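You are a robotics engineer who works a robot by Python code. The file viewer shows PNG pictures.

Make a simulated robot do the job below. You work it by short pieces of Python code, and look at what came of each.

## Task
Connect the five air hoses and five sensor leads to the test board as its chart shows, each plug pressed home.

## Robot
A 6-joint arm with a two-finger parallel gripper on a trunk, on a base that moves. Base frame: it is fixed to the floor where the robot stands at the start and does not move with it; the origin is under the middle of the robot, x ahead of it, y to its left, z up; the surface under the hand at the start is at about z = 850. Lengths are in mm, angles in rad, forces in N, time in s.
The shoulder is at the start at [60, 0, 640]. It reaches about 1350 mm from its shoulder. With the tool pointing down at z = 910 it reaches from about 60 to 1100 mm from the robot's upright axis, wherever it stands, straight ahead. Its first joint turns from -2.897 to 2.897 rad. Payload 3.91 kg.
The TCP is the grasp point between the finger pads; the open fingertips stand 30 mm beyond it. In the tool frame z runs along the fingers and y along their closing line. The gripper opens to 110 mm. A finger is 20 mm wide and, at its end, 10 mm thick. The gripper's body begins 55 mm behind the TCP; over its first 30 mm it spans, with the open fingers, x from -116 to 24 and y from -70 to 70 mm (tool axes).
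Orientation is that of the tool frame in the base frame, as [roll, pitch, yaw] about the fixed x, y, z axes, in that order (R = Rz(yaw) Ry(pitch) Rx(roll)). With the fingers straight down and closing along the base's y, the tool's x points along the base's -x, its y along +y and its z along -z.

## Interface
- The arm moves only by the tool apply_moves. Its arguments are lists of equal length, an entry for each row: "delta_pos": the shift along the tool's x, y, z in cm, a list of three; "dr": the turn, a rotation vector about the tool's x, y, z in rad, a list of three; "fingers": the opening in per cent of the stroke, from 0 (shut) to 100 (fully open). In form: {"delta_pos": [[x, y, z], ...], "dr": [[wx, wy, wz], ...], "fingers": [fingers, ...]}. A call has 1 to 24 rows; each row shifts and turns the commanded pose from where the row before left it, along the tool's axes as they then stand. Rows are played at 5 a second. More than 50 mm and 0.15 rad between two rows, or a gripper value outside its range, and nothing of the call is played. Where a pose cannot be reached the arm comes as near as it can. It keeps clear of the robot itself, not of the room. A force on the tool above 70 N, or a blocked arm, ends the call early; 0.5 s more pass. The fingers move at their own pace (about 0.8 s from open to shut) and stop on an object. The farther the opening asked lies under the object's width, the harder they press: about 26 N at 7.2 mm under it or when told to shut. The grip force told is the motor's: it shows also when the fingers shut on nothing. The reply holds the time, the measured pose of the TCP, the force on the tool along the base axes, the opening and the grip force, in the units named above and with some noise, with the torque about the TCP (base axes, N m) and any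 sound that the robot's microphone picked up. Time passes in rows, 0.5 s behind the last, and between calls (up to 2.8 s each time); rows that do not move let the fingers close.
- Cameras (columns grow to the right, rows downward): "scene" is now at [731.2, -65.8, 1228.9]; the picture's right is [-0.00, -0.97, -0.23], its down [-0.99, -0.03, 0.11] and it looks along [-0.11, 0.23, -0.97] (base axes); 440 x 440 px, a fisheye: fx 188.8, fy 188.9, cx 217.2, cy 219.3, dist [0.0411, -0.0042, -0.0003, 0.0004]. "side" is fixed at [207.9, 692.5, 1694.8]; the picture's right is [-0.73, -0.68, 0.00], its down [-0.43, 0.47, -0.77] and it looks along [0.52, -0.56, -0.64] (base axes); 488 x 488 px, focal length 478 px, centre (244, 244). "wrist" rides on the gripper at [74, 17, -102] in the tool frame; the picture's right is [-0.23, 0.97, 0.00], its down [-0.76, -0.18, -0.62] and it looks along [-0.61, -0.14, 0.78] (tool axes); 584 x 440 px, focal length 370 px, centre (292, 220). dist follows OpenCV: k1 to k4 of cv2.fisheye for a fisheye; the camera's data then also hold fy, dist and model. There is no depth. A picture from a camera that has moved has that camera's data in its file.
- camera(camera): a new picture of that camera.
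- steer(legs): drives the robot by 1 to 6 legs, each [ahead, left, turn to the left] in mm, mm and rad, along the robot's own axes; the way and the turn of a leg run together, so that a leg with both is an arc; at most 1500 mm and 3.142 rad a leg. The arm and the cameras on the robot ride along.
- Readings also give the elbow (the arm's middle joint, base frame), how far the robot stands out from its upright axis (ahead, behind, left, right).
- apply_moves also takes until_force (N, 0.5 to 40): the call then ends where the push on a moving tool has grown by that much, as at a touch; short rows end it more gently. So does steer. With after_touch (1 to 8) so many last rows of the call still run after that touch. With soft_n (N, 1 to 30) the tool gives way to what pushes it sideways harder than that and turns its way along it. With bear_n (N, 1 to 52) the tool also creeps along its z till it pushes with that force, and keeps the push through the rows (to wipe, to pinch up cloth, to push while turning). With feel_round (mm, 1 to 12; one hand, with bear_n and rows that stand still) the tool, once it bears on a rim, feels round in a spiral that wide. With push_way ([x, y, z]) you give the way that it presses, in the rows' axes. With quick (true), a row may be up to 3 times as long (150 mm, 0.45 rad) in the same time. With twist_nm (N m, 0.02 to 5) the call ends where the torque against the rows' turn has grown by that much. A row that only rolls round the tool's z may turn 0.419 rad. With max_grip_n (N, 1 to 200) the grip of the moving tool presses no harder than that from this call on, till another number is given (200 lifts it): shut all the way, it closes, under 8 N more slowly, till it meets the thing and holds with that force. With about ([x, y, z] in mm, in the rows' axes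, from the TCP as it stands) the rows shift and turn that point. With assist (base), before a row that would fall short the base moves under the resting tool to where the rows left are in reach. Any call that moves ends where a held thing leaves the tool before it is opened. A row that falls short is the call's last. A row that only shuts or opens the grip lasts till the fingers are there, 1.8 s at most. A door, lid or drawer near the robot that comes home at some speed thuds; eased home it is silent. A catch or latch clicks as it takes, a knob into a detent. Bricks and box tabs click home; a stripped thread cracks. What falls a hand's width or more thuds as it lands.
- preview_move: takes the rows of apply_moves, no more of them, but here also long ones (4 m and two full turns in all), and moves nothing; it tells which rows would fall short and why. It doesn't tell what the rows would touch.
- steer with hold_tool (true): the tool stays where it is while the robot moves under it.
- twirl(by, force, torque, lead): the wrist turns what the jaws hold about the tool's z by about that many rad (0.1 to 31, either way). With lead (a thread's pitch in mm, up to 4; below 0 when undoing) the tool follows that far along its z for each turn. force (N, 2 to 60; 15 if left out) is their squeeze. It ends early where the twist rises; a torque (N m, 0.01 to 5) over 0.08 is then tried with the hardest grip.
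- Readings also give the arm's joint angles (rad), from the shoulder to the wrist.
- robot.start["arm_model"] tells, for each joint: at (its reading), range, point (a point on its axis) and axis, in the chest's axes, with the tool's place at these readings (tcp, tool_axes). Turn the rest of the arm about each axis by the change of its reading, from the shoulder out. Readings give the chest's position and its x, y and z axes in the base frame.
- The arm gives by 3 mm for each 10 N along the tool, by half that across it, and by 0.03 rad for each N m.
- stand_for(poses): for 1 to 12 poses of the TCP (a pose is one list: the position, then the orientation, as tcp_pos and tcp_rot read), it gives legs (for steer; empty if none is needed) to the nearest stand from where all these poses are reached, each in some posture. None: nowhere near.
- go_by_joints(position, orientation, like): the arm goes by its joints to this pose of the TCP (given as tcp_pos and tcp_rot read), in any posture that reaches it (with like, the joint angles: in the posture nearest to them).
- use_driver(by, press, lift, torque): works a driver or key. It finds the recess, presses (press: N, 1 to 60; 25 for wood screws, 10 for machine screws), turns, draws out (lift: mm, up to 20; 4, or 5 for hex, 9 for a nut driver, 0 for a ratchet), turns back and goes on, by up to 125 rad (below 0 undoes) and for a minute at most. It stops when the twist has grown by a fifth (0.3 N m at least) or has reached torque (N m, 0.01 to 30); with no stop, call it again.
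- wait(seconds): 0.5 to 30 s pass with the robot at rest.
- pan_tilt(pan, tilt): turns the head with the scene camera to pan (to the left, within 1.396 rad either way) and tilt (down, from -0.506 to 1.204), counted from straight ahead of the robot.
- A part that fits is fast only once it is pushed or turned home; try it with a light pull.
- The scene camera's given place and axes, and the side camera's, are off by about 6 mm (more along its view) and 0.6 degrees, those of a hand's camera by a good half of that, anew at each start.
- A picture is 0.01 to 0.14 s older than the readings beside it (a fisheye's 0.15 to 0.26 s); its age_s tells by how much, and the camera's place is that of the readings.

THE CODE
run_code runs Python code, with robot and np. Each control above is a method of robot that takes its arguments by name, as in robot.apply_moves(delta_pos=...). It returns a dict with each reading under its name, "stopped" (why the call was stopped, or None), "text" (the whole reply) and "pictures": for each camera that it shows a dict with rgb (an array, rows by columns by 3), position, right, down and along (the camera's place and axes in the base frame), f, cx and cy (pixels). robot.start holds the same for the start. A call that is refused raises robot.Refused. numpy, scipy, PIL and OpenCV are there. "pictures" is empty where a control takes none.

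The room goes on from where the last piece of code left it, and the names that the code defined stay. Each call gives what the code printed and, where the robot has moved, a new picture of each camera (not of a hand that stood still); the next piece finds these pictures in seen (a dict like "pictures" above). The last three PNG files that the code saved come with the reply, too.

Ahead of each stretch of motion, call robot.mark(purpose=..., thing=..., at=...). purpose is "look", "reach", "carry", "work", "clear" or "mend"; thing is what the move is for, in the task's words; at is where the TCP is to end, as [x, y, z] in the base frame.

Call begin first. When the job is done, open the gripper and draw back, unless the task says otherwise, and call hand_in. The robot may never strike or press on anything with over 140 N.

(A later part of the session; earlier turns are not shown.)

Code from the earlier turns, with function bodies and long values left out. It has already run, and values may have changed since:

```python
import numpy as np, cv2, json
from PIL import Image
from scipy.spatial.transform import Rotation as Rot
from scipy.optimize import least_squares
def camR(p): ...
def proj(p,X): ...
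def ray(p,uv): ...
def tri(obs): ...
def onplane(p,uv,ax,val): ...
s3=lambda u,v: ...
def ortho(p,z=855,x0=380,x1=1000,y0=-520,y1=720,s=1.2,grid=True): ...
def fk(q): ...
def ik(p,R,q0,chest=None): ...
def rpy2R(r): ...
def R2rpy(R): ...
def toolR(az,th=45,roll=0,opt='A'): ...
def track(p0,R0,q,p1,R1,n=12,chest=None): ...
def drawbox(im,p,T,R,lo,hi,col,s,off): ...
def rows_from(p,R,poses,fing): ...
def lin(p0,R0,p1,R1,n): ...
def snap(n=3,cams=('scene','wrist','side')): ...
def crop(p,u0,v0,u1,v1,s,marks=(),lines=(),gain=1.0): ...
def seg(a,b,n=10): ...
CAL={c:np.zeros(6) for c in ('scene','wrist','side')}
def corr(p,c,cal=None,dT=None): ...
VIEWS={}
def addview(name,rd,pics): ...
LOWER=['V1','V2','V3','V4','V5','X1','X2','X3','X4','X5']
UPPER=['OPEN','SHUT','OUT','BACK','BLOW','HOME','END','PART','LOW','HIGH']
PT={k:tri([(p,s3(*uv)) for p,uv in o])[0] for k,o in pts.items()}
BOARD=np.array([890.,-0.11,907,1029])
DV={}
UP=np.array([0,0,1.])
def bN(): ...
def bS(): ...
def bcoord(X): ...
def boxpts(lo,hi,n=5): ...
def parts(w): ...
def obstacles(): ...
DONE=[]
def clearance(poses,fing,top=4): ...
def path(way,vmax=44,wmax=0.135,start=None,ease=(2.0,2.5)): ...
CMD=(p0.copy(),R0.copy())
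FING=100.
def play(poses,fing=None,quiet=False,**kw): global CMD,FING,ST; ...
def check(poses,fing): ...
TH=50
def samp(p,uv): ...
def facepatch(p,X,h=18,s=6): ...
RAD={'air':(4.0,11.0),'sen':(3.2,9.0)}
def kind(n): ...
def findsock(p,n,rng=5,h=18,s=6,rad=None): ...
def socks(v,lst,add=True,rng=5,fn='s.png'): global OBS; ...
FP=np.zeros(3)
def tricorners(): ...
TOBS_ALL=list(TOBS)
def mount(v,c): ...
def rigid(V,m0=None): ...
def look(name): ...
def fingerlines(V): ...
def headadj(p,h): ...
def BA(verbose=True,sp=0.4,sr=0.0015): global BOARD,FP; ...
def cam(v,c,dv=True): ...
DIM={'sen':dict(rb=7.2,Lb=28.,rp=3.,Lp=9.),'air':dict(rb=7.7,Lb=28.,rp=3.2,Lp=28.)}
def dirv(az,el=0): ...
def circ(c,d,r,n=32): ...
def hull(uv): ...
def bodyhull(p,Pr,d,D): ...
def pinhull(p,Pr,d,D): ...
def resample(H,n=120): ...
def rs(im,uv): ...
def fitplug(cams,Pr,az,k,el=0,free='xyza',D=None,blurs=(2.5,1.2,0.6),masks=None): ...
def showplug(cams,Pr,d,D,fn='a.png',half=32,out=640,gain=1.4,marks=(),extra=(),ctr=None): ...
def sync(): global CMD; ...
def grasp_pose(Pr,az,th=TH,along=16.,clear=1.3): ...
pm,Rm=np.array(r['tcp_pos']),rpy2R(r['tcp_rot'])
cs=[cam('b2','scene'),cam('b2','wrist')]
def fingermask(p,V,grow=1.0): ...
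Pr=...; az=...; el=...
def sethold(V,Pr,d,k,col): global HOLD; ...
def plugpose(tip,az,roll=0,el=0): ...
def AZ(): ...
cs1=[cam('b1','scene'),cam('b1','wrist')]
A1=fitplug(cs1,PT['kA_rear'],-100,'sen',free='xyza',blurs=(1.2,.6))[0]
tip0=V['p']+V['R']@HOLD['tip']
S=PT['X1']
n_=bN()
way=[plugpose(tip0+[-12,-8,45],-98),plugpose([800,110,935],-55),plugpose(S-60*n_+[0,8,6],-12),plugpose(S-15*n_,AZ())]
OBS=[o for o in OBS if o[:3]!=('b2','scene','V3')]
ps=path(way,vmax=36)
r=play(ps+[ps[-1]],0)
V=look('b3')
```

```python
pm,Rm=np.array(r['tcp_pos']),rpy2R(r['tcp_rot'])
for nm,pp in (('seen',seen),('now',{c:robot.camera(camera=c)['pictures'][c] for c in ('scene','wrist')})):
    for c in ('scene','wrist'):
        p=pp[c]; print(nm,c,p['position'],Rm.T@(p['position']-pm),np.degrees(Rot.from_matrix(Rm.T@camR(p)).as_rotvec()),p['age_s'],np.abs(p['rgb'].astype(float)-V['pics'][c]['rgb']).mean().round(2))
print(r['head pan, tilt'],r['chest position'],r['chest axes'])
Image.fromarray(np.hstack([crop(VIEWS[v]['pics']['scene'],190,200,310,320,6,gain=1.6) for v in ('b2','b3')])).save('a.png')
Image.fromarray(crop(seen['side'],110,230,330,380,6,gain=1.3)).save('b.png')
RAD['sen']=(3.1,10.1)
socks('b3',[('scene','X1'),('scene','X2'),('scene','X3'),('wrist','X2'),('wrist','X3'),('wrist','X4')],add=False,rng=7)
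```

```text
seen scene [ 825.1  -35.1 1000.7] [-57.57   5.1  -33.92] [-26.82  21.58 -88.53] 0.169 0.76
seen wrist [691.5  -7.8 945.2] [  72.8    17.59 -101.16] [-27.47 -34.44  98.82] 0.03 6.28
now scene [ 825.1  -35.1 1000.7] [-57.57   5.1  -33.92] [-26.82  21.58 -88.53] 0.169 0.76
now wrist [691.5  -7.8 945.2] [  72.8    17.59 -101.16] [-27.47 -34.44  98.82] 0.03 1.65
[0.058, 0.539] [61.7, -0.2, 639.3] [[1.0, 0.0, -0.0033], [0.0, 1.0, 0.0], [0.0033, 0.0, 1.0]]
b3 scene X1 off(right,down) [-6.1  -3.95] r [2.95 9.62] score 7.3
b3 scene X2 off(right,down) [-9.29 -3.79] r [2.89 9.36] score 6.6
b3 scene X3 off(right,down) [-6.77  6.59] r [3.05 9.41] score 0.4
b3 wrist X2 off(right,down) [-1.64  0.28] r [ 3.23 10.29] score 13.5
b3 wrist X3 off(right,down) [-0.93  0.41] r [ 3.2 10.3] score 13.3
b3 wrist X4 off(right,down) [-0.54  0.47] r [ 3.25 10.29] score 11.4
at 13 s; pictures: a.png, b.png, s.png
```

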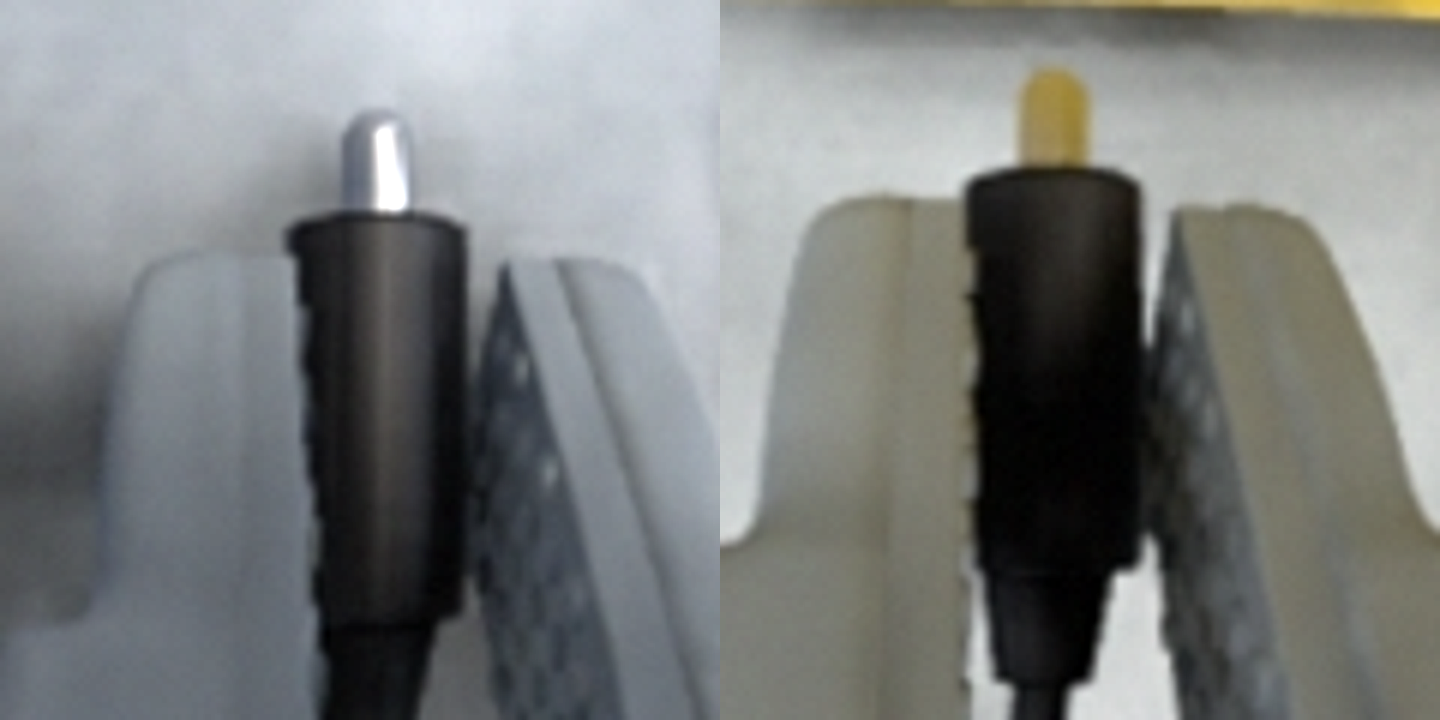

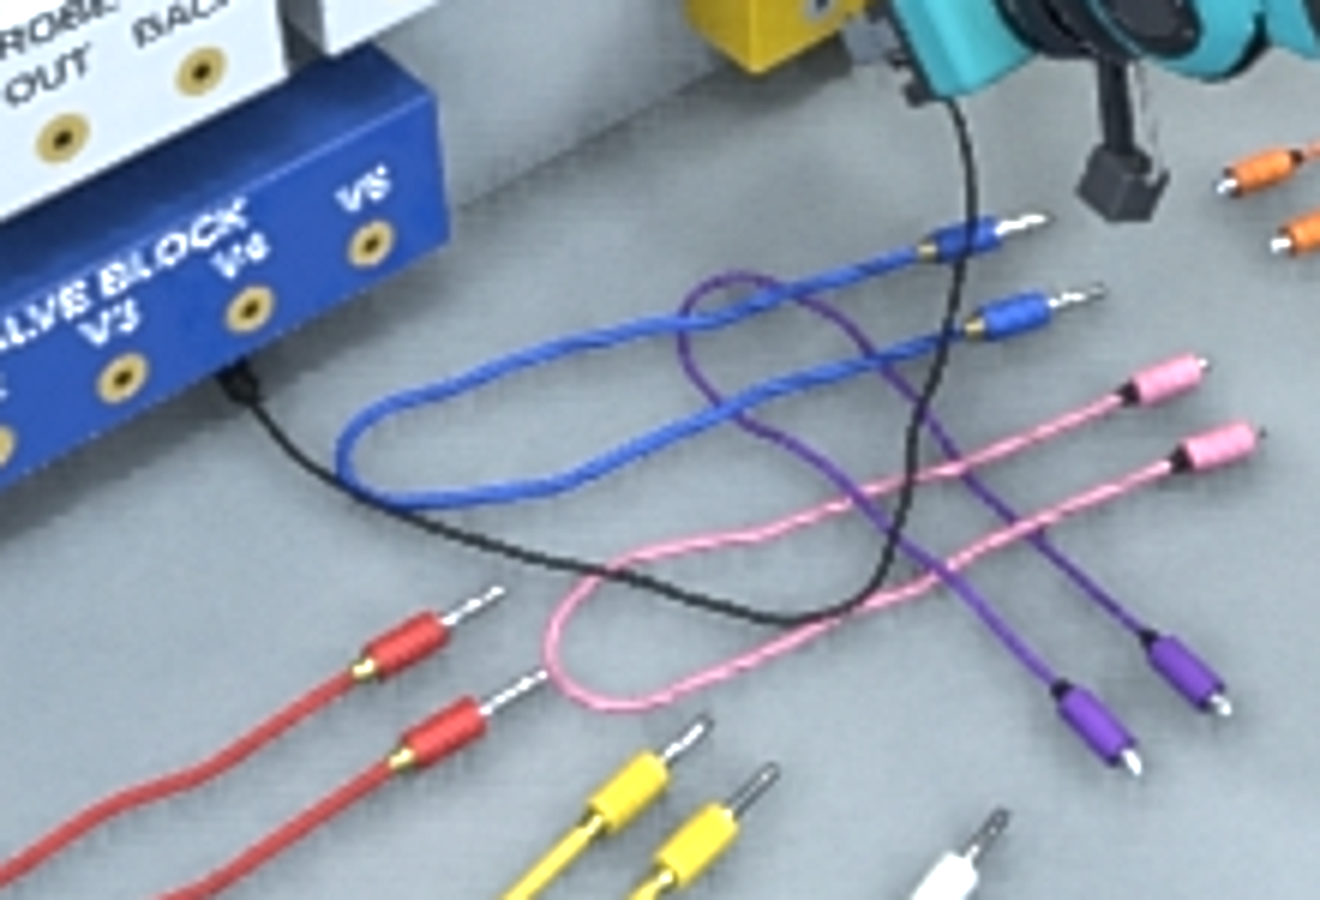

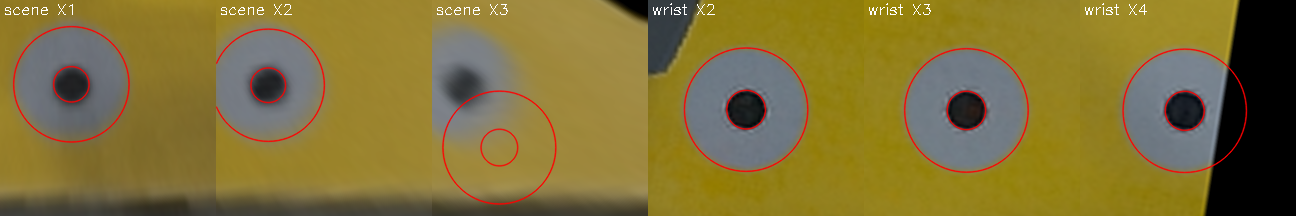

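```python
r2=robot.wait(seconds=0.5); print(r2['tcp_pos'],np.array(r2['tcp_pos'])-CMD[0],np.degrees(Rot.from_matrix(rpy2R(r2['tcp_rot'])@CMD[1].T).as_rotvec()),r2['time_s'])
pm,Rm=np.array(r2['tcp_pos']),rpy2R(r2['tcp_rot'])
pp={c:robot.camera(camera=c)['pictures'][c] for c in ('scene','wrist')}
for c in pp:
    p=pp[c]; print(c,p['position'],Rm.T@(p['position']-pm),np.degrees(Rot.from_matrix(Rm.T@camR(p)).as_rotvec()),np.abs(p['rgb'].astype(float)-V['pics'][c]['rgb']).mean().round(2))
ST=r2; V4=look('b4')
for v in ('b3','b4'): socks(v,[('scene','X1'),('scene','X2'),('wrist','X2'),('wrist','X3'),('wrist','X4')],add=False,rng=9)
```

```text
[813.0, -38.9, 934.9] [-2.04  2.44  2.25] [-0.01  0.09 -0.34] 13.7
scene [ 825.1  -35.1 1000.7] [-57.58   5.07 -33.9 ] [-26.73  21.67 -88.5 ] 0.85
wrist [691.6  -7.8 945.2] [  72.73   17.7  -101.04] [-27.38 -34.54  98.77] 1.39
b3 scene X1 off(right,down) [-6.1  -3.95] r [2.95 9.62] score 7.3
b3 scene X2 off(right,down) [-9.3  -3.79] r [2.89 9.35] score 6.6
b3 wrist X2 off(right,down) [-1.64  0.28] r [ 3.23 10.29] score 13.5
b3 wrist X3 off(right,down) [-0.93  0.41] r [ 3.2 10.3] score 13.3
b3 wrist X4 off(right,down) [-0.54  0.47] r [ 3.25 10.29] score 11.4
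b4 scene X1 off(right,down) [-6.31 -3.94] r [2.95 9.64] score 7.3
b4 scene X2 off(right,down) [-9.62 -3.87] r [2.89 9.38] score 6.5
b4 wrist X2 off(right,down) [-1.9   0.34] r [ 3.23 10.28] score 13.9
b4 wrist X3 off(right,down) [-1.27  0.52] r [ 3.2  10.27] score 13.6
b4 wrist X4 off(right,down) [-1.02  0.65] r [ 3.24 10.26] score 11.7
at 14 s; pictures: scene, wrist, side, s.png
```

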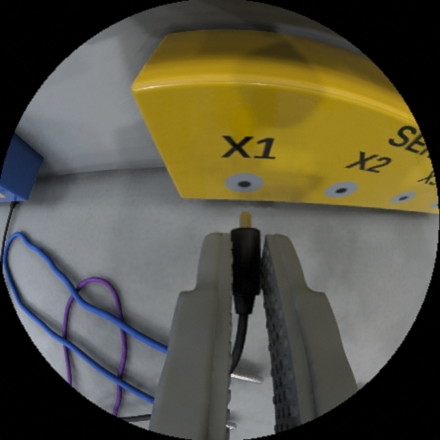

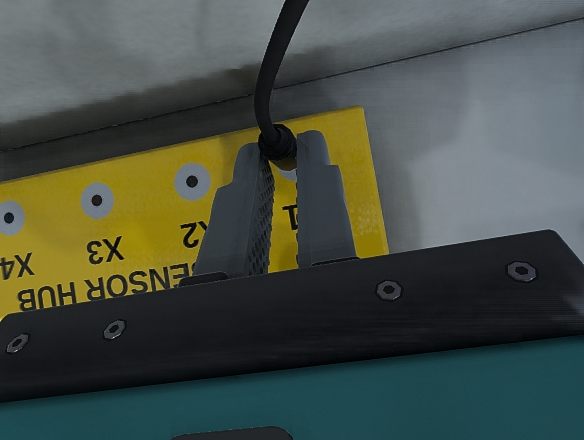

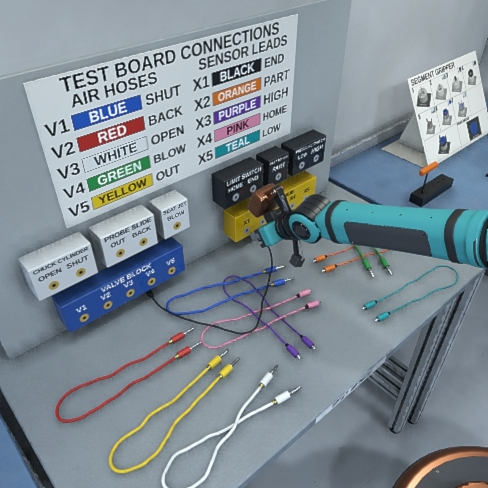

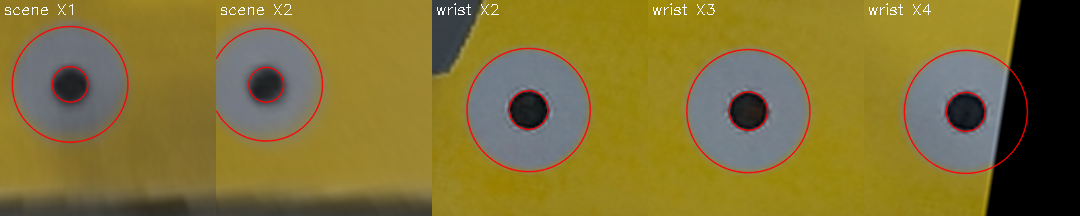

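```python
OBS=[(v,'scene' if c=='scene0' else c,n,uv,s) for v,c,n,uv,s in OBS]
for v in ('b3',):
    socks(v,[('scene','X1'),('scene','X2'),('wrist','X2'),('wrist','X3'),('wrist','X4')],add=True,rng=9)
OBS.append(('b3','scene','X3',s3(1210,594),0.5))
h=12.3/2
TOBS=[t for t in TOBS_ALL if not (t[:2]==('b1','wrist') and t[2][0]<0)]
for v,X,uv in [('b2',(-10,-h,30),(510,259)),('b2',(-10,h,30),(297,257)),('b3',(-10,-h,30),(459,208)),('b3',(-10,h,30),(248,203))]:
    TOBS.append((v,'scene',np.array(X,float),np.array([190,200])+np.array(uv)/6,0.6))
EB=np.zeros(6)
def headadj(p,h,eb=None):
    eb=EB if eb is None else eb
    q=dict(p); R=camR(p); q['position']=p['position']+eb[:3]+h; q['right'],q['down'],q['along']=(Rot.from_rotvec(eb[3:]).as_matrix()@R).T; return q
DH={}
def BA(verbose=True,sp=0.7,sr=0.0015,sh=0.3,nfev=15):
    global BOARD,FP,EB
    names=sorted({o[2] for o in OBS}); vs=sorted({o[0] for o in OBS}|{o[0] for o in TOBS})
    cams=['scene','wrist','side']
    x0=np.r_[np.concatenate([CAL[c] for c in cams]),EB,BOARD,FP,np.concatenate([PT[n] for n in names]),np.concatenate([np.r_[DV.get(v,np.zeros(6)),DH.get(v,np.zeros(3))] for v in vs])]
    n0=31; n1=n0+3*len(names)
    grp={}
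    for v,c,n,uv,s in OBS: grp.setdefault((v,c),[]).append((names.index(n),uv[0],uv[1],s))
    grp={k:np.array(g) for k,g in grp.items()}
    tg={}
    for v,c,X,uv,s in TOBS: tg.setdefault((v,c),[]).append(np.r_[X,uv,s])
    tg={k:np.array(g) for k,g in tg.items()}
    si=[i for i,n in enumerate(names) if n in LOWER+UPPER]; sl=np.array([names[i] in LOWER for i in si])
    SD=np.array([[sp]*3+[sr]*3+[1.5 if v=='s0' else sh]*3 for v in vs])
    def f(x,det=False):
        cal={c:x[6*i:6*i+6] for i,c in enumerate(cams)}; eb=x[18:24]; b=x[24:28]; fp=x[28:31]; P=x[n0:n1].reshape(-1,3); D=x[n1:].reshape(-1,9); res=[]; dd={}
        for (v,c),g in grp.items():
            V=VIEWS[v]; dv=D[vs.index(v)]; p=corr(V['pics'][c],c,cal,(V['p'],dv[:6]))
            if c=='scene': p=headadj(p,dv[6:],eb)
            e=proj(p,P[g[:,0].astype(int)])-g[:,1:3]; res.append((e/g[:,3:4]).ravel()); dd[v,c]=e
        for (v,c),g in tg.items():
            V=VIEWS[v]; p=corr(V['pics'][c],c,cal)
            if c=='scene': p=headadj(p,D[vs.index(v)][6:],eb)
            X=g[:,:3]+np.sign(g[:,:3])*fp; e=proj(p,X@V['R'].T+V['p'])-g[:,3:5]; res.append((e/g[:,5:6]).ravel()); dd[v,c,'tool']=e
        for c,a,b_ in (('scene',6,.015),('wrist',3.5,.006),('side',6,.01)): res+= [cal[c][:3]/a,cal[c][3:]/b_]
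        res+=[(D/SD).ravel(),fp/np.array([.5,.7,.2]),eb[:3]/6,eb[3:]/.01]
        res+=[(P[si,0]-b[0]+np.tan(b[1])*P[si,1])/0.2,(P[si,2]-np.where(sl,b[2],b[3]))/0.2]
        return dd if det else np.concatenate(res)
    s=least_squares(f,x0,x_scale='jac',loss='soft_l1',f_scale=2.0,max_nfev=nfev); x=s.x
    for i,c in enumerate(cams): CAL[c]=x[6*i:6*i+6]
    EB=x[18:24]; BOARD=x[24:28]; FP=x[28:31]
    for i,n in enumerate(names): PT[n]=x[n0+3*i:n0+3*i+3]
    for i,v in enumerate(vs): DV[v]=x[n1+9*i:n1+9*i+6]; DH[v]=x[n1+9*i+6:n1+9*i+9]
    if verbose:
        sg=np.sqrt(np.diag(np.linalg.inv(s.jac.T@s.jac)))
        for i,c in enumerate(cams+['EB']): print(c,x[6*i:6*i+3],np.degrees(x[6*i+3:6*i+6]),'+-',sg[6*i:6*i+3],np.degrees(sg[6*i+3:6*i+6]))
        print('board',BOARD[0].round(2),np.degrees(BOARD[1]).round(2),BOARD[2:],'+-',sg[24:28],'FP',FP)
        print({'/'.join(k):round(float(np.sqrt((e**2).mean())),2) for k,e in f(x,True).items()})
        for v in vs: print(' ',v,DV[v][:3],np.degrees(DV[v][3:]),DH[v])
    return f(x,True)
def cam(v,c,dv=True):
    V=VIEWS[v]; p=corr(V['pics'][c],c,None,(V['p'],DV.get(v,np.zeros(6))*dv))
    return headadj(p,DH.get(v,np.zeros(3))) if c=='scene' else p
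d=BA(nfev=40)
```

```text
b3 scene X1 off(right,down) [-6.1  -3.95] r [2.95 9.62] score 7.3
b3 scene X2 off(right,down) [-9.3  -3.79] r [2.89 9.35] score 6.6
b3 wrist X2 off(right,down) [-1.64  0.28] r [ 3.23 10.29] score 13.5
b3 wrist X3 off(right,down) [-0.93  0.41] r [ 3.2 10.3] score 13.3
b3 wrist X4 off(right,down) [-0.54  0.47] r [ 3.25 10.29] score 11.4
scene [-6.28  1.39  5.56] [-0.24 -0.22 -0.2 ] +- [0.4  0.33 0.68] [0.19 0.17 0.27]
wrist [ 2.02  0.8  -1.43] [-0.39 -0.07 -0.25] +- [0.37 0.34 0.49] [0.1  0.11 0.09]
side [ 4.15  4.19 15.41] [-0.    0.18 -0.03] +- [4.59 4.24 2.81] [0.2  0.22 0.15]
EB [-0.4  -3.17 -1.09] [-0.04  0.1  -0.07] +- [0.36 0.32 0.58] [0.16 0.17 0.26]
board 876.15 -6.29 [ 909.86 1029.59] +- [0.51 0.   0.47 0.72] FP [-0.27  0.89 -0.04]
{'s0/scene': 0.18, 's0/wrist': 0.19, 's0/side': 0.16, 'b1/scene': 0.32, 'b1/wrist': 0.09, 'b2/scene': 0.18, 'b2/wrist': 0.21, 'b3/scene': 0.08, 'b3/wrist': 0.05, 's1/wrist/tool': 0.32, 's1/scene/tool': 0.47, 'b1/wrist/tool': 0.41, 'b1/scene/tool': 0.69, 'b2/scene/tool': 0.31, 'b3/scene/tool': 0.27}
  b1 [-0.24  0.05 -0.34] [ 0.01  0.01 -0.04] [0.01 0.08 0.01]
  b2 [0.18 0.45 0.39] [-0.   -0.01  0.01] [ 0.01 -0.08 -0.11]
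  b3 [ 0.08 -0.34 -0.15] [0.   0.   0.01] [0.03 0.05 0.12]
  s0 [-0.02 -0.06  0.24] [-0.04 -0.01 -0.01] [-0.86 -0.67  0.21]
  s1 [-0. -0. -0.] [0. 0. 0.] [-0.01 -0.03 -0.03]
at 14 s; pictures: s.png
```

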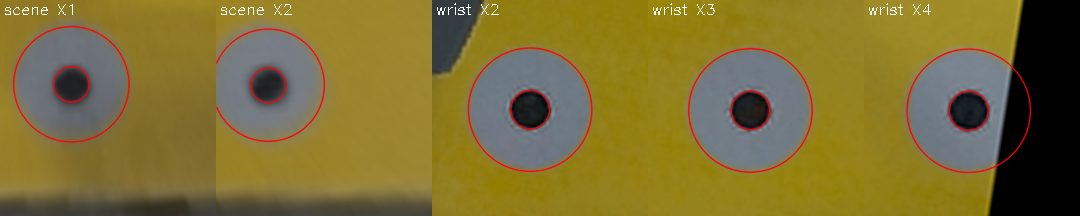

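```python
V=VIEWS['b3']; cs=[cam('b3','scene'),cam('b3','wrist')]
def handpose(v):
    V=VIEWS[v]; d=DV.get(v,np.zeros(6)); return dict(p=V['p']+d[:3],R=Rot.from_rotvec(d[3:]).as_matrix()@V['R'])
def azel(d): return np.degrees(np.arctan2(d[1],d[0])),np.degrees(np.arcsin(d[2]))
for v in ('b2','b3'):
    H=handpose(v); cs=[cam(v,'scene'),cam(v,'wrist')]; a,e=azel(H['R']@HOLD['d'])
    Pr,az,el,D=fitplug(cs,H['p']+H['R']@HOLD['r'],a,'sen',el=e,free='xyzae',blurs=(1.0,.6)); sethold(H,Pr,dirv(az,el),'sen','black')
tip=H['p']+H['R']@HOLD['tip']; print('tip-socket (n,s,z)',bcoord(tip)-bcoord(PT['X1']),az-AZ(),el)
showplug(cs,Pr,dirv(az,el),D,'a.png',half=40,gain=1.6,marks=[PT['X1']])
```

```text
hold rear [13.23  0.08 19.14] tilt 49.7 yaw 0.1
hold rear [13.5   0.06 19.05] tilt 50.1 yaw -0.2
tip-socket (n,s,z) [[-16.7   -0.42   1.88]] -0.19471513183810707 -0.5690480878173306
at 14 s; pictures: a.png
```

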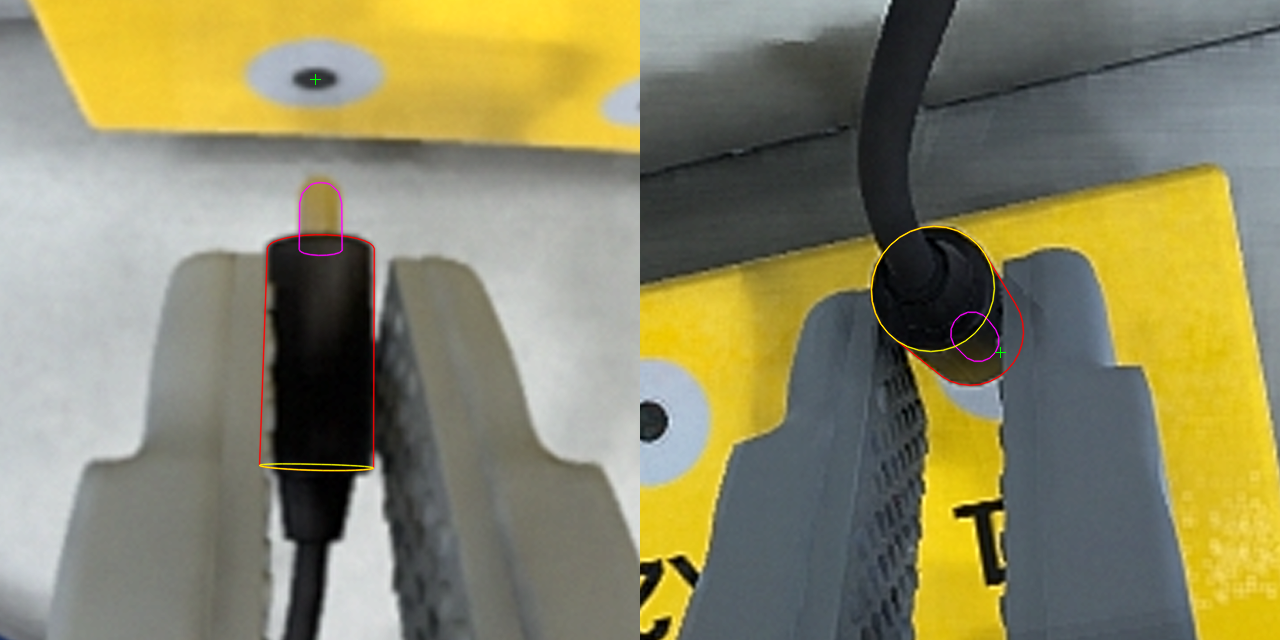

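```python
DIM['sen']['Lp']=9.5
def bvec(a): return a[0]*bN()+a[1]*bS()+a[2]*UP
def tiperr(v,n):
    H=handpose(v); D=DIM[HOLD['k']]; tip=H['p']+H['R']@(HOLD['r']+HOLD['d']*(D['Lb']+D['Lp'])); return (bcoord(tip)-bcoord(PT[n]))[0]
e=tiperr('b3','X1'); sync(); pS,RS=CMD; pface=pS-bvec(e)   # TCP place with the tip on the face
ps=[(pS+bvec([3,-e[1]*.5,-e[2]*.5]),RS),(pS+bvec([8,-e[1],-e[2]]),RS)]+[(pface+bN()*a,RS) for a in (-4,-1,2,5,8,10.5,12.5,14.5)]
robot.mark(purpose='work',thing='black sensor lead into X1',at=(pface+9.5*bN()).tolist())
r=play(ps,0,until_force=14); print(r['text']); V=look('b5')
print('depth',bcoord(r['tcp_pos'])-bcoord(pface))
Image.fromarray(np.hstack([crop(V['pics']['scene'],180,170,320,330,5,gain=1.6),crop(V['pics']['wrist'],210,80,350,240,5,gain=1.8)])).save('a.png')
```

```text
t 16.5 tcp [838.4 -42.6 932.8] err [-5.16 -0.75 -0.22] [0.17 0.1  0.24] F [-2.3, 2.8, 0.1] w 12.3 26.6 | stopped in row 10: the force on the tool changed by as much as was asked; the commanded pose now lies on the row's line, as far along as the tool got | ["joints allow a turn about the tool's z of: [2.793, -3.142]", 'heard: snap', "stopped in row 10: the force on the tool changed by as much as was asked; the commanded pose now lies on the row's line, as far along as the tool got"]
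time_s: 16.5
tcp_pos: [838.4, -42.6, 932.8]
tcp_rot: [3.138, 0.862, 3.034]
ft_force: [-2.3, 2.8, 0.1]
moment: [0.04, 0.08, 0.06]
grip_width: 12.3
finger_force: 26.6
joint angles: [0.042, 0.084, 0.0, 1.864, -0.143, 0.333, 0.178]
elbow: [155.6, -7.0, 1226.3]
joints allow a turn about the tool's z of: [2.793, -3.142]
robot x, y, heading: [1.1, 1.6, 0.001]
stands out: [870.0, 305.0, 305.0, 305.0]
chest position: [61.9, -0.1, 639.3]
chest axes: [[1.0, 0.0001, -0.0033], [-0.0001, 1.0, -0.0001], [0.0033, 0.0001, 1.0]]
head pan, tilt: [0.058, 0.539]
heard: snap
stopped in row 10: the force on the tool changed by as much as was asked; the commanded pose now lies on the row's line, as far along as the tool got
depth [[ 9.45 -1.31 -0.22]]
at 17 s; pictures: scene, wrist, side, a.png
```

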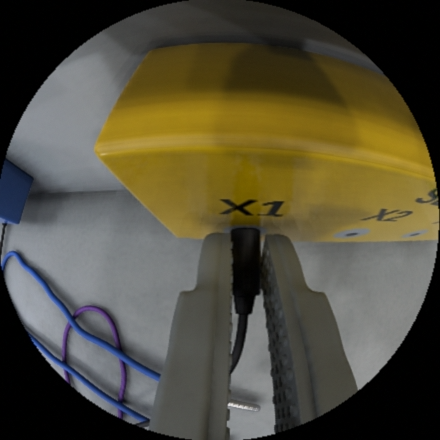

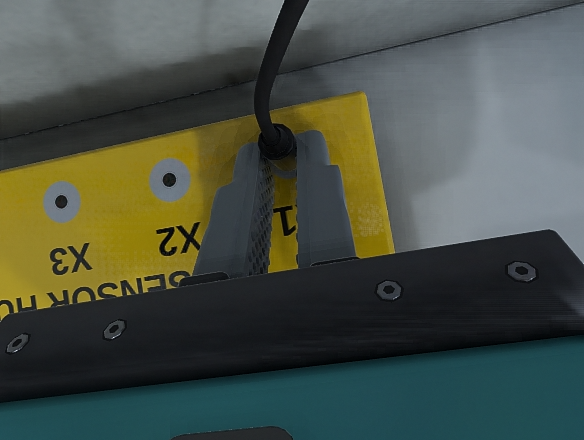

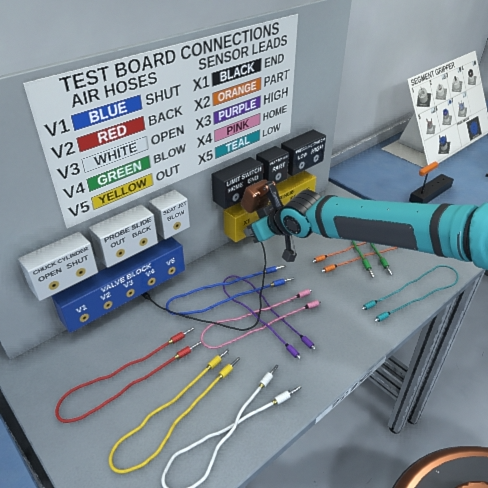

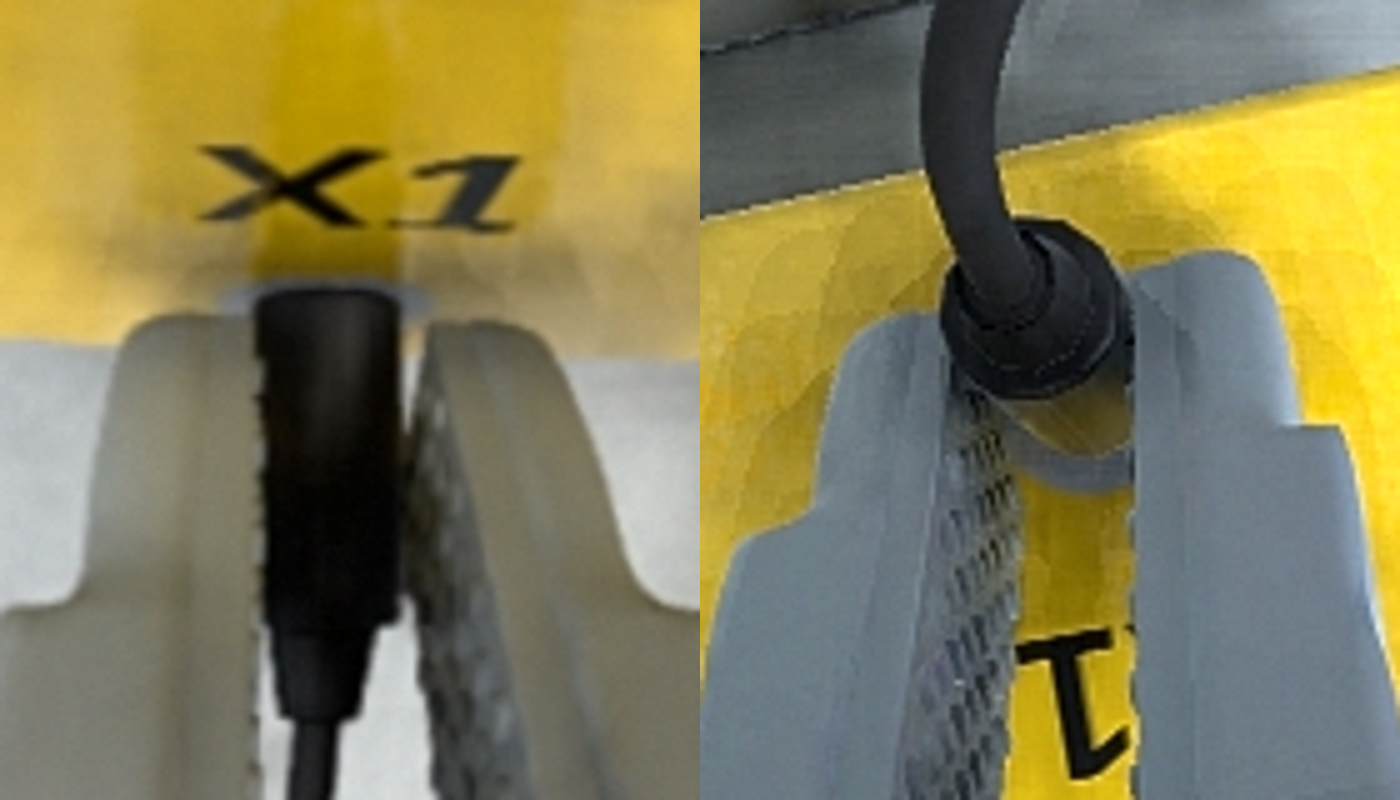

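```python
def pull(n,dist=1.7):
    sync(); pS,RS=CMD
    robot.mark(purpose='work',thing=f'light pull on the plug in {n}',at=(pS-dist*bN()).tolist())
    r=play([(pS-dist*bN(),RS)]*3,0); F=np.array(r.get('mean force',r['ft_force']))
    print('pull: moved',(bcoord(r['tcp_pos'])-bcoord(pS))[0],'force along n',(F@bN()).round(1))
    return F@bN()
pull('X1')
Image.fromarray(ortho(corr(robot.camera(camera='side')['pictures']['side'],'side'),z=857,x0=600,x1=1000,y0=-150,y1=450,s=2.4)).save('a.png')
```

```text
t 17.3 tcp [838.3 -42.6 932.7] err [ 1.59 -0.19 -0.1 ] [-0.02 -0.23 -0.  ] F [3.9, 2.3, 1.5] w 12.3 25.7 | None | ['mean force: [3.41, 2.33, 0.64]', "joints allow a turn about the tool's z of: [2.793, -3.142]"]
pull: moved [-0.1  -0.01 -0.1 ] force along n 3.1
Traceback (most recent call last):
  File "code28", line 9, in <module>
    Image.fromarray(ortho(corr(robot.camera(camera='side')['pictures']['side'],'side'),z=857,x0=600,x1=1000,y0=-150,y1=450,s=2.4)).save('a.png')
                    ~~~~~^^^^^^^^^^^^^^^^^^^^^^^^^^^^^^^^^^^^^^^^^^^^^^^^^^^^^^^^^^^^^^^^^^^^^^^^^^^^^^^^^^^^^^^^^^^^^^^^^^^^^^^^
  File "code3", line 12, in ortho
    v=int((x1-x)*s); im[v,::4]=(255,255,0); cv2.putText(im,str(x),(2,v-2),0,.45,(255,255,0),1)
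                     ~~^^^^^^^
IndexError: index 960 is out of bounds for axis 0 with size 960
at 17 s; pictures: scene, wrist, side
```

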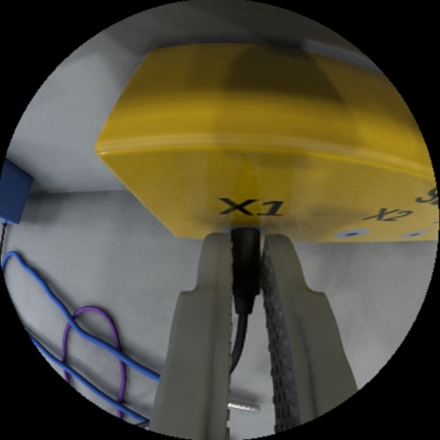

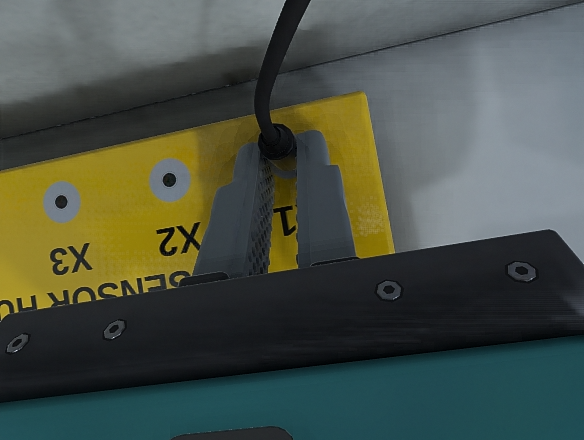

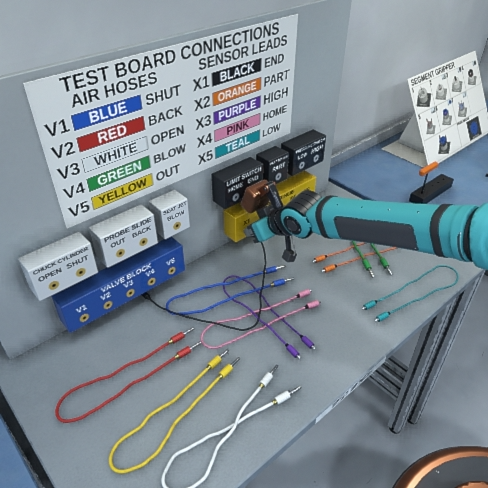

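```python
def ortho(p,z=857,x0=380,x1=1000,y0=-520,y1=720,s=1.2,grid=True,gain=1.0):
    W=int((y1-y0)*s);H=int((x1-x0)*s)
    yy=y1-np.arange(W)/s; xx=x1-np.arange(H)/s
    Y,X=np.meshgrid(yy,xx); G=np.c_[X.ravel(),Y.ravel(),np.full(X.size,z)]; uv=proj(p,G)
    uv[((G-p['position'])@camR(p))[:,2]<1]=-100
    im=cv2.remap(p['rgb'],(uv[:,0]-.5).reshape(H,W).astype('f4'),(uv[:,1]-.5).reshape(H,W).astype('f4'),cv2.INTER_CUBIC); im=np.clip(im*gain,0,255).astype('u1')
    if grid:
        st=100 if s<2 else 50 if s<4 else 20
        for x in range(int(np.ceil(x0/st)*st),int(x1),st):
            v=min(int((x1-x)*s),H-1); im[v,::4]=(255,255,0); cv2.putText(im,str(x),(2,v-2),0,.45,(255,255,0),1)
        for y in range(int(np.ceil(y0/st)*st),int(y1),st):
            u=min(int((y1-y)*s),W-1); im[::4,u]=(255,255,0); cv2.putText(im,str(y),(u+2,12),0,.45,(255,255,0),1)
        A=np.array([BOARD[0],0,0]); e=[A+bS()*t for t in (-400,550)]
        q=[(int((y1-a[1])*s),int((x1-a[0])*s)) for a in e]; cv2.line(im,q[0],q[1],(255,0,255),1)
    return im
def side(): return corr(robot.camera(camera='side')['pictures']['side'],'side')
Image.fromarray(ortho(side(),x0=600,x1=1000,y0=-150,y1=450,s=2.4,gain=1.3)).save('a.png')
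Image.fromarray(ortho(cam('b3','scene'),x0=700,x1=1000,y0=-50,y1=450,s=2.4,gain=1.5)).save('b.png')
DONE.append('X1')
```

```text
at 17 s; pictures: a.png, b.png
```

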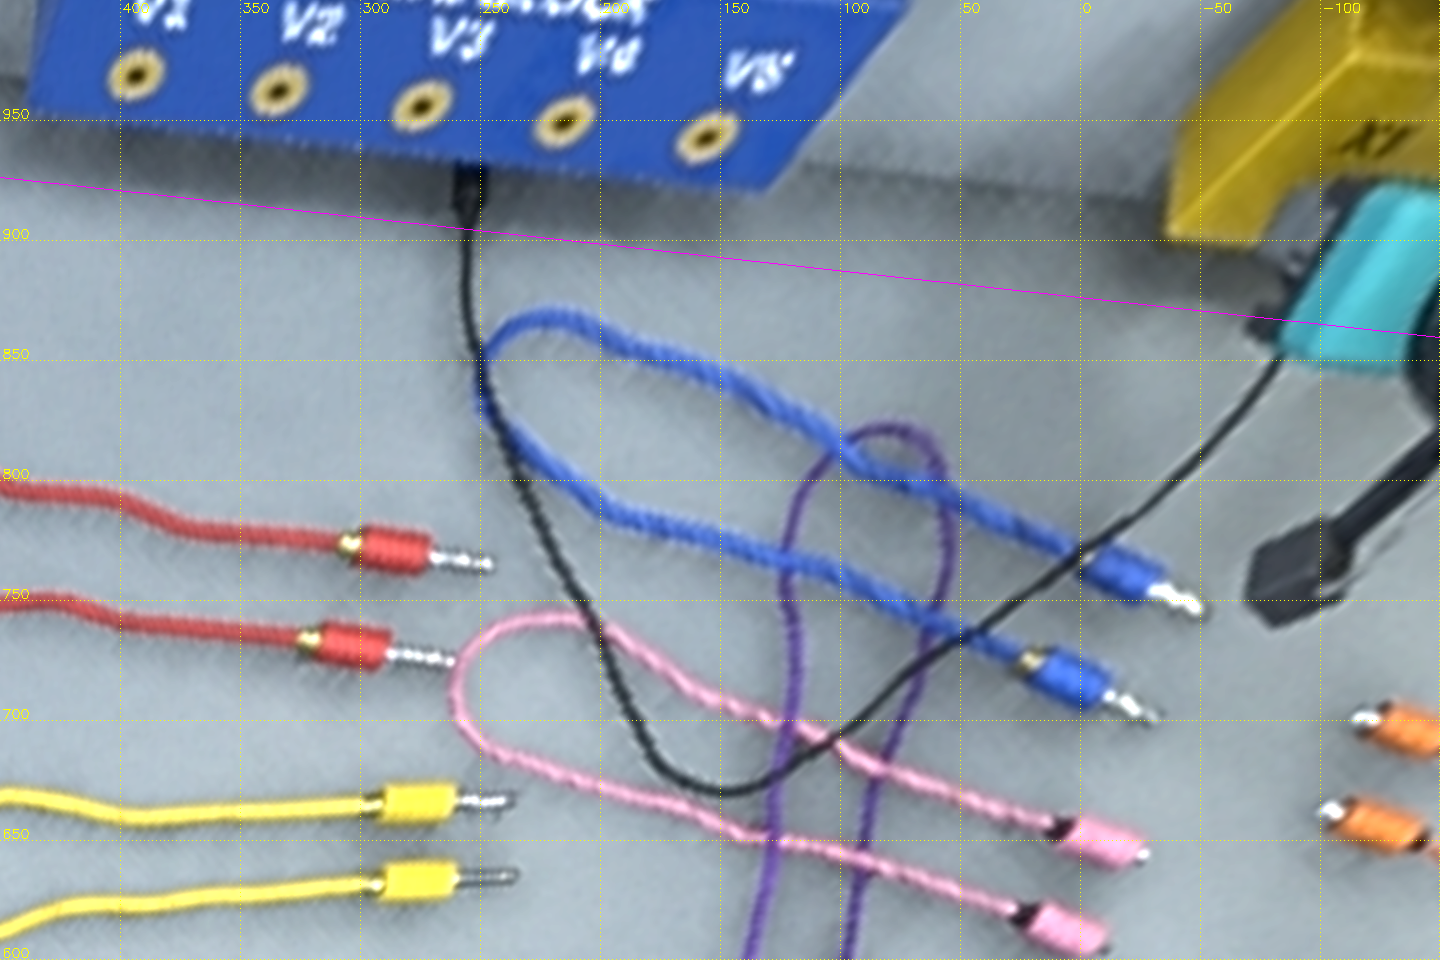

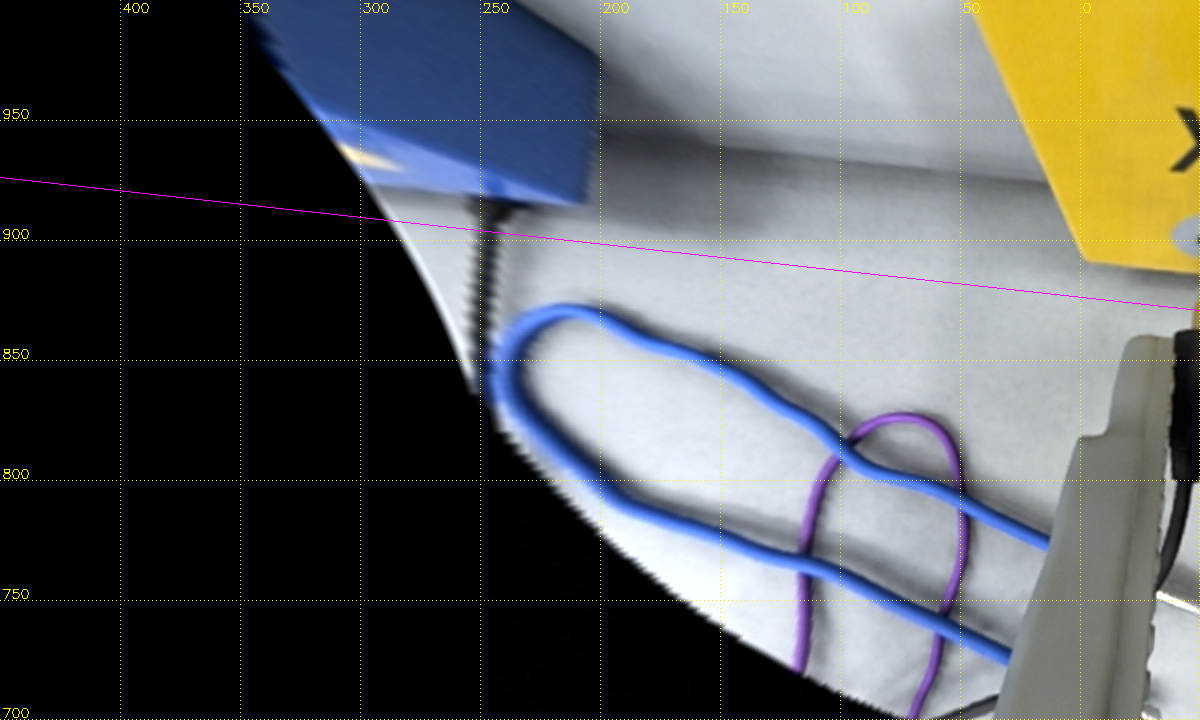

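```python
def tippose(tip,az,th=TH): 
    R=toolR(az,th); return np.array(tip,float)-30*R[:,2],R
def leave(n,way,fend,vmax=40,back=45,fopen=27,chk=True,purpose='reach',thing='',go=True):
    "open, draw back along the tool and flow on to way"
    sync(); pS,RS=CMD
    out=[(pS+0.8*bN(),RS)]*2
    w0=(pS-back*RS[:,2]-8*bN(),RS)
    ps=path([w0]+way,vmax=vmax,ease=(3,2.5))
    k=next(i for i,(p,R) in enumerate(ps) if np.linalg.norm(p-pS)>back*.9)+1
    fg=np.r_[[fopen]*(2+k),np.linspace(fopen,fend,len(ps)-k)]; ps=out+ps
    DONE.remove(n); print(len(ps),'rows',clearance(ps[3:],fg[3:])); DONE.append(n); print(clearance(ps[2+k:],fg[2+k:],2))
    st=max(1,-(-len(ps)//24)); pv=robot.preview_move(**rows_from(*CMD,ps[::-1][::st][::-1],fend))['text']; print(pv)
    if not go or 'every row' not in pv: return None
    robot.mark(purpose='clear',thing=f'plug in {n}',at=ps[1+k][0].tolist()) if False else None
    robot.mark(purpose=purpose,thing=thing,at=ps[-1][0].tolist())
    return ps,fg,k+2
pre=tippose([872,255,885],-1)
res=leave('X1',[tippose([800,110,945],-4),pre],20,thing='black sensor lead, cable of the second plug')
```

```text
14 rows [(('fing', 'valve'), (23.7, 10)), (('fing', 'table'), (27.3, 10)), (('fing', 'hub'), (33.7, 0)), (('head', 'valve'), (33.8, 10))]
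[(('fing', 'valve'), (23.7, 8)), (('fing', 'table'), (27.3, 8))]
every row is in reach
at 17 s; pictures: scene, wrist, side
```

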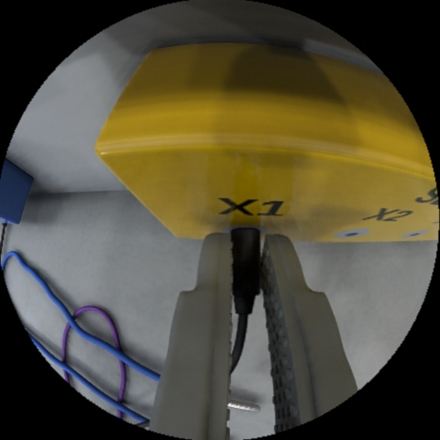

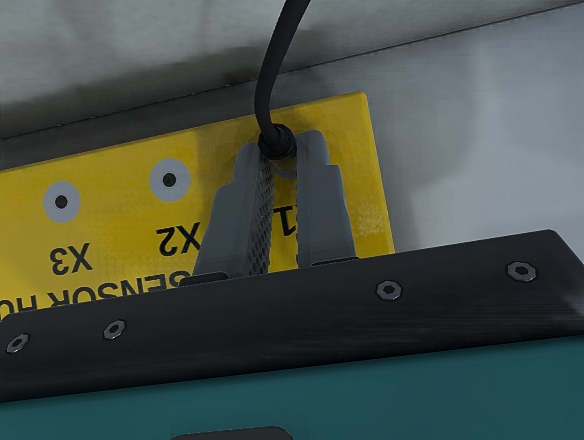

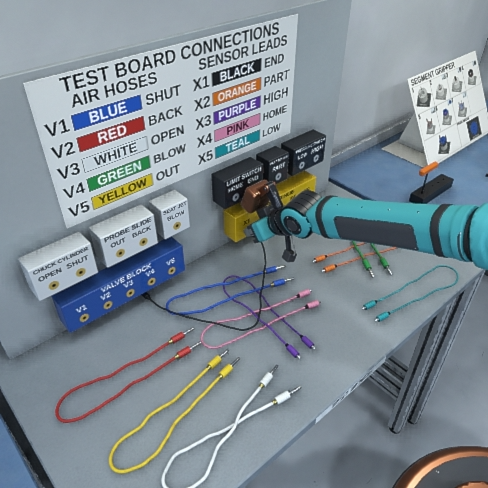

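```python
def release(n,back=45,fopen=25,side=0):
    sync(); pS,RS=CMD
    w0=(pS-back*RS[:,2]-6*bN()+side*bS(),RS)
    ps=[(pS+0.6*bN(),RS)]*2+[(pS+(w0[0]-pS)*s,RS) for s in (.15,.55,1.)]
    robot.mark(purpose='clear',thing=f'plug in {n}',at=w0[0].tolist())
    if n not in DONE: DONE.append(n)
    return play(ps,fopen)
def travel(way,fend,purpose,thing,vmax=42,minc=6,still=1,ease=(2,2.5),**kw):
    ps=path(way,vmax=vmax,ease=ease); fg=np.linspace(FING,fend,len(ps)+1)[1:] if FING>0 else np.zeros(len(ps))
    c=clearance(ps,np.maximum(fg,11)); st=max(1,-(-len(ps)//24)); pv=robot.preview_move(**rows_from(*CMD,ps[::-1][::st][::-1],float(fend)))['text']
    print(len(ps),'rows',c,pv)
    assert 'every row' in pv and c[0][1][0]>=minc
    robot.mark(purpose=purpose,thing=thing,at=ps[-1][0].tolist())
    return play(ps+[ps[-1]]*still,np.r_[fg,[fg[-1]]*still],**kw)
def both(V,fn='a.png',s=2.2):
    a=crop(V['pics']['scene'],0,0,440,440,s,gain=1.2); b=crop(V['pics']['wrist'],72,0,512,440,s,gain=1.3); Image.fromarray(np.hstack([a,b[::-1,::-1]])).save(fn)
release('X1')
travel([tippose([815,130,935],-4),pre],20,'reach','black sensor lead, cable of the second plug'); V=look('k1'); both(V)
Image.fromarray(ortho(cam('k1','scene'),z=855,x0=820,x1=950,y0=180,y1=330,s=7,gain=1.6)).save('b.png')
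```

```text
t 19.5 tcp [796.4 -38.2 959.9] err [-1.84  0.22 -1.95] [0. 0. 0.] F [-0.6, -0.7, 0.4] w 27.4 0.0 | None | ["joints allow a turn about the tool's z of: [2.793, -3.142]"]
9 rows [(('fing', 'valve'), (23.7, 8)), (('fing', 'X1'), (26.7, 0)), (('fing', 'table'), (27.3, 8)), (('head', 'valve'), (33.8, 8))] every row is in reach
t 22.6 tcp [846.3 254.7 900.8] err [-2.72 -0.7  -3.48] [-0.36 -0.19 -0.32] F [0.0, 0.1, 0.7] w 22.8 0.0 | None | ["joints allow a turn about the tool's z of: [1.92, -4.014]"]
at 23 s; pictures: scene, wrist, side, a.png, b.png
```

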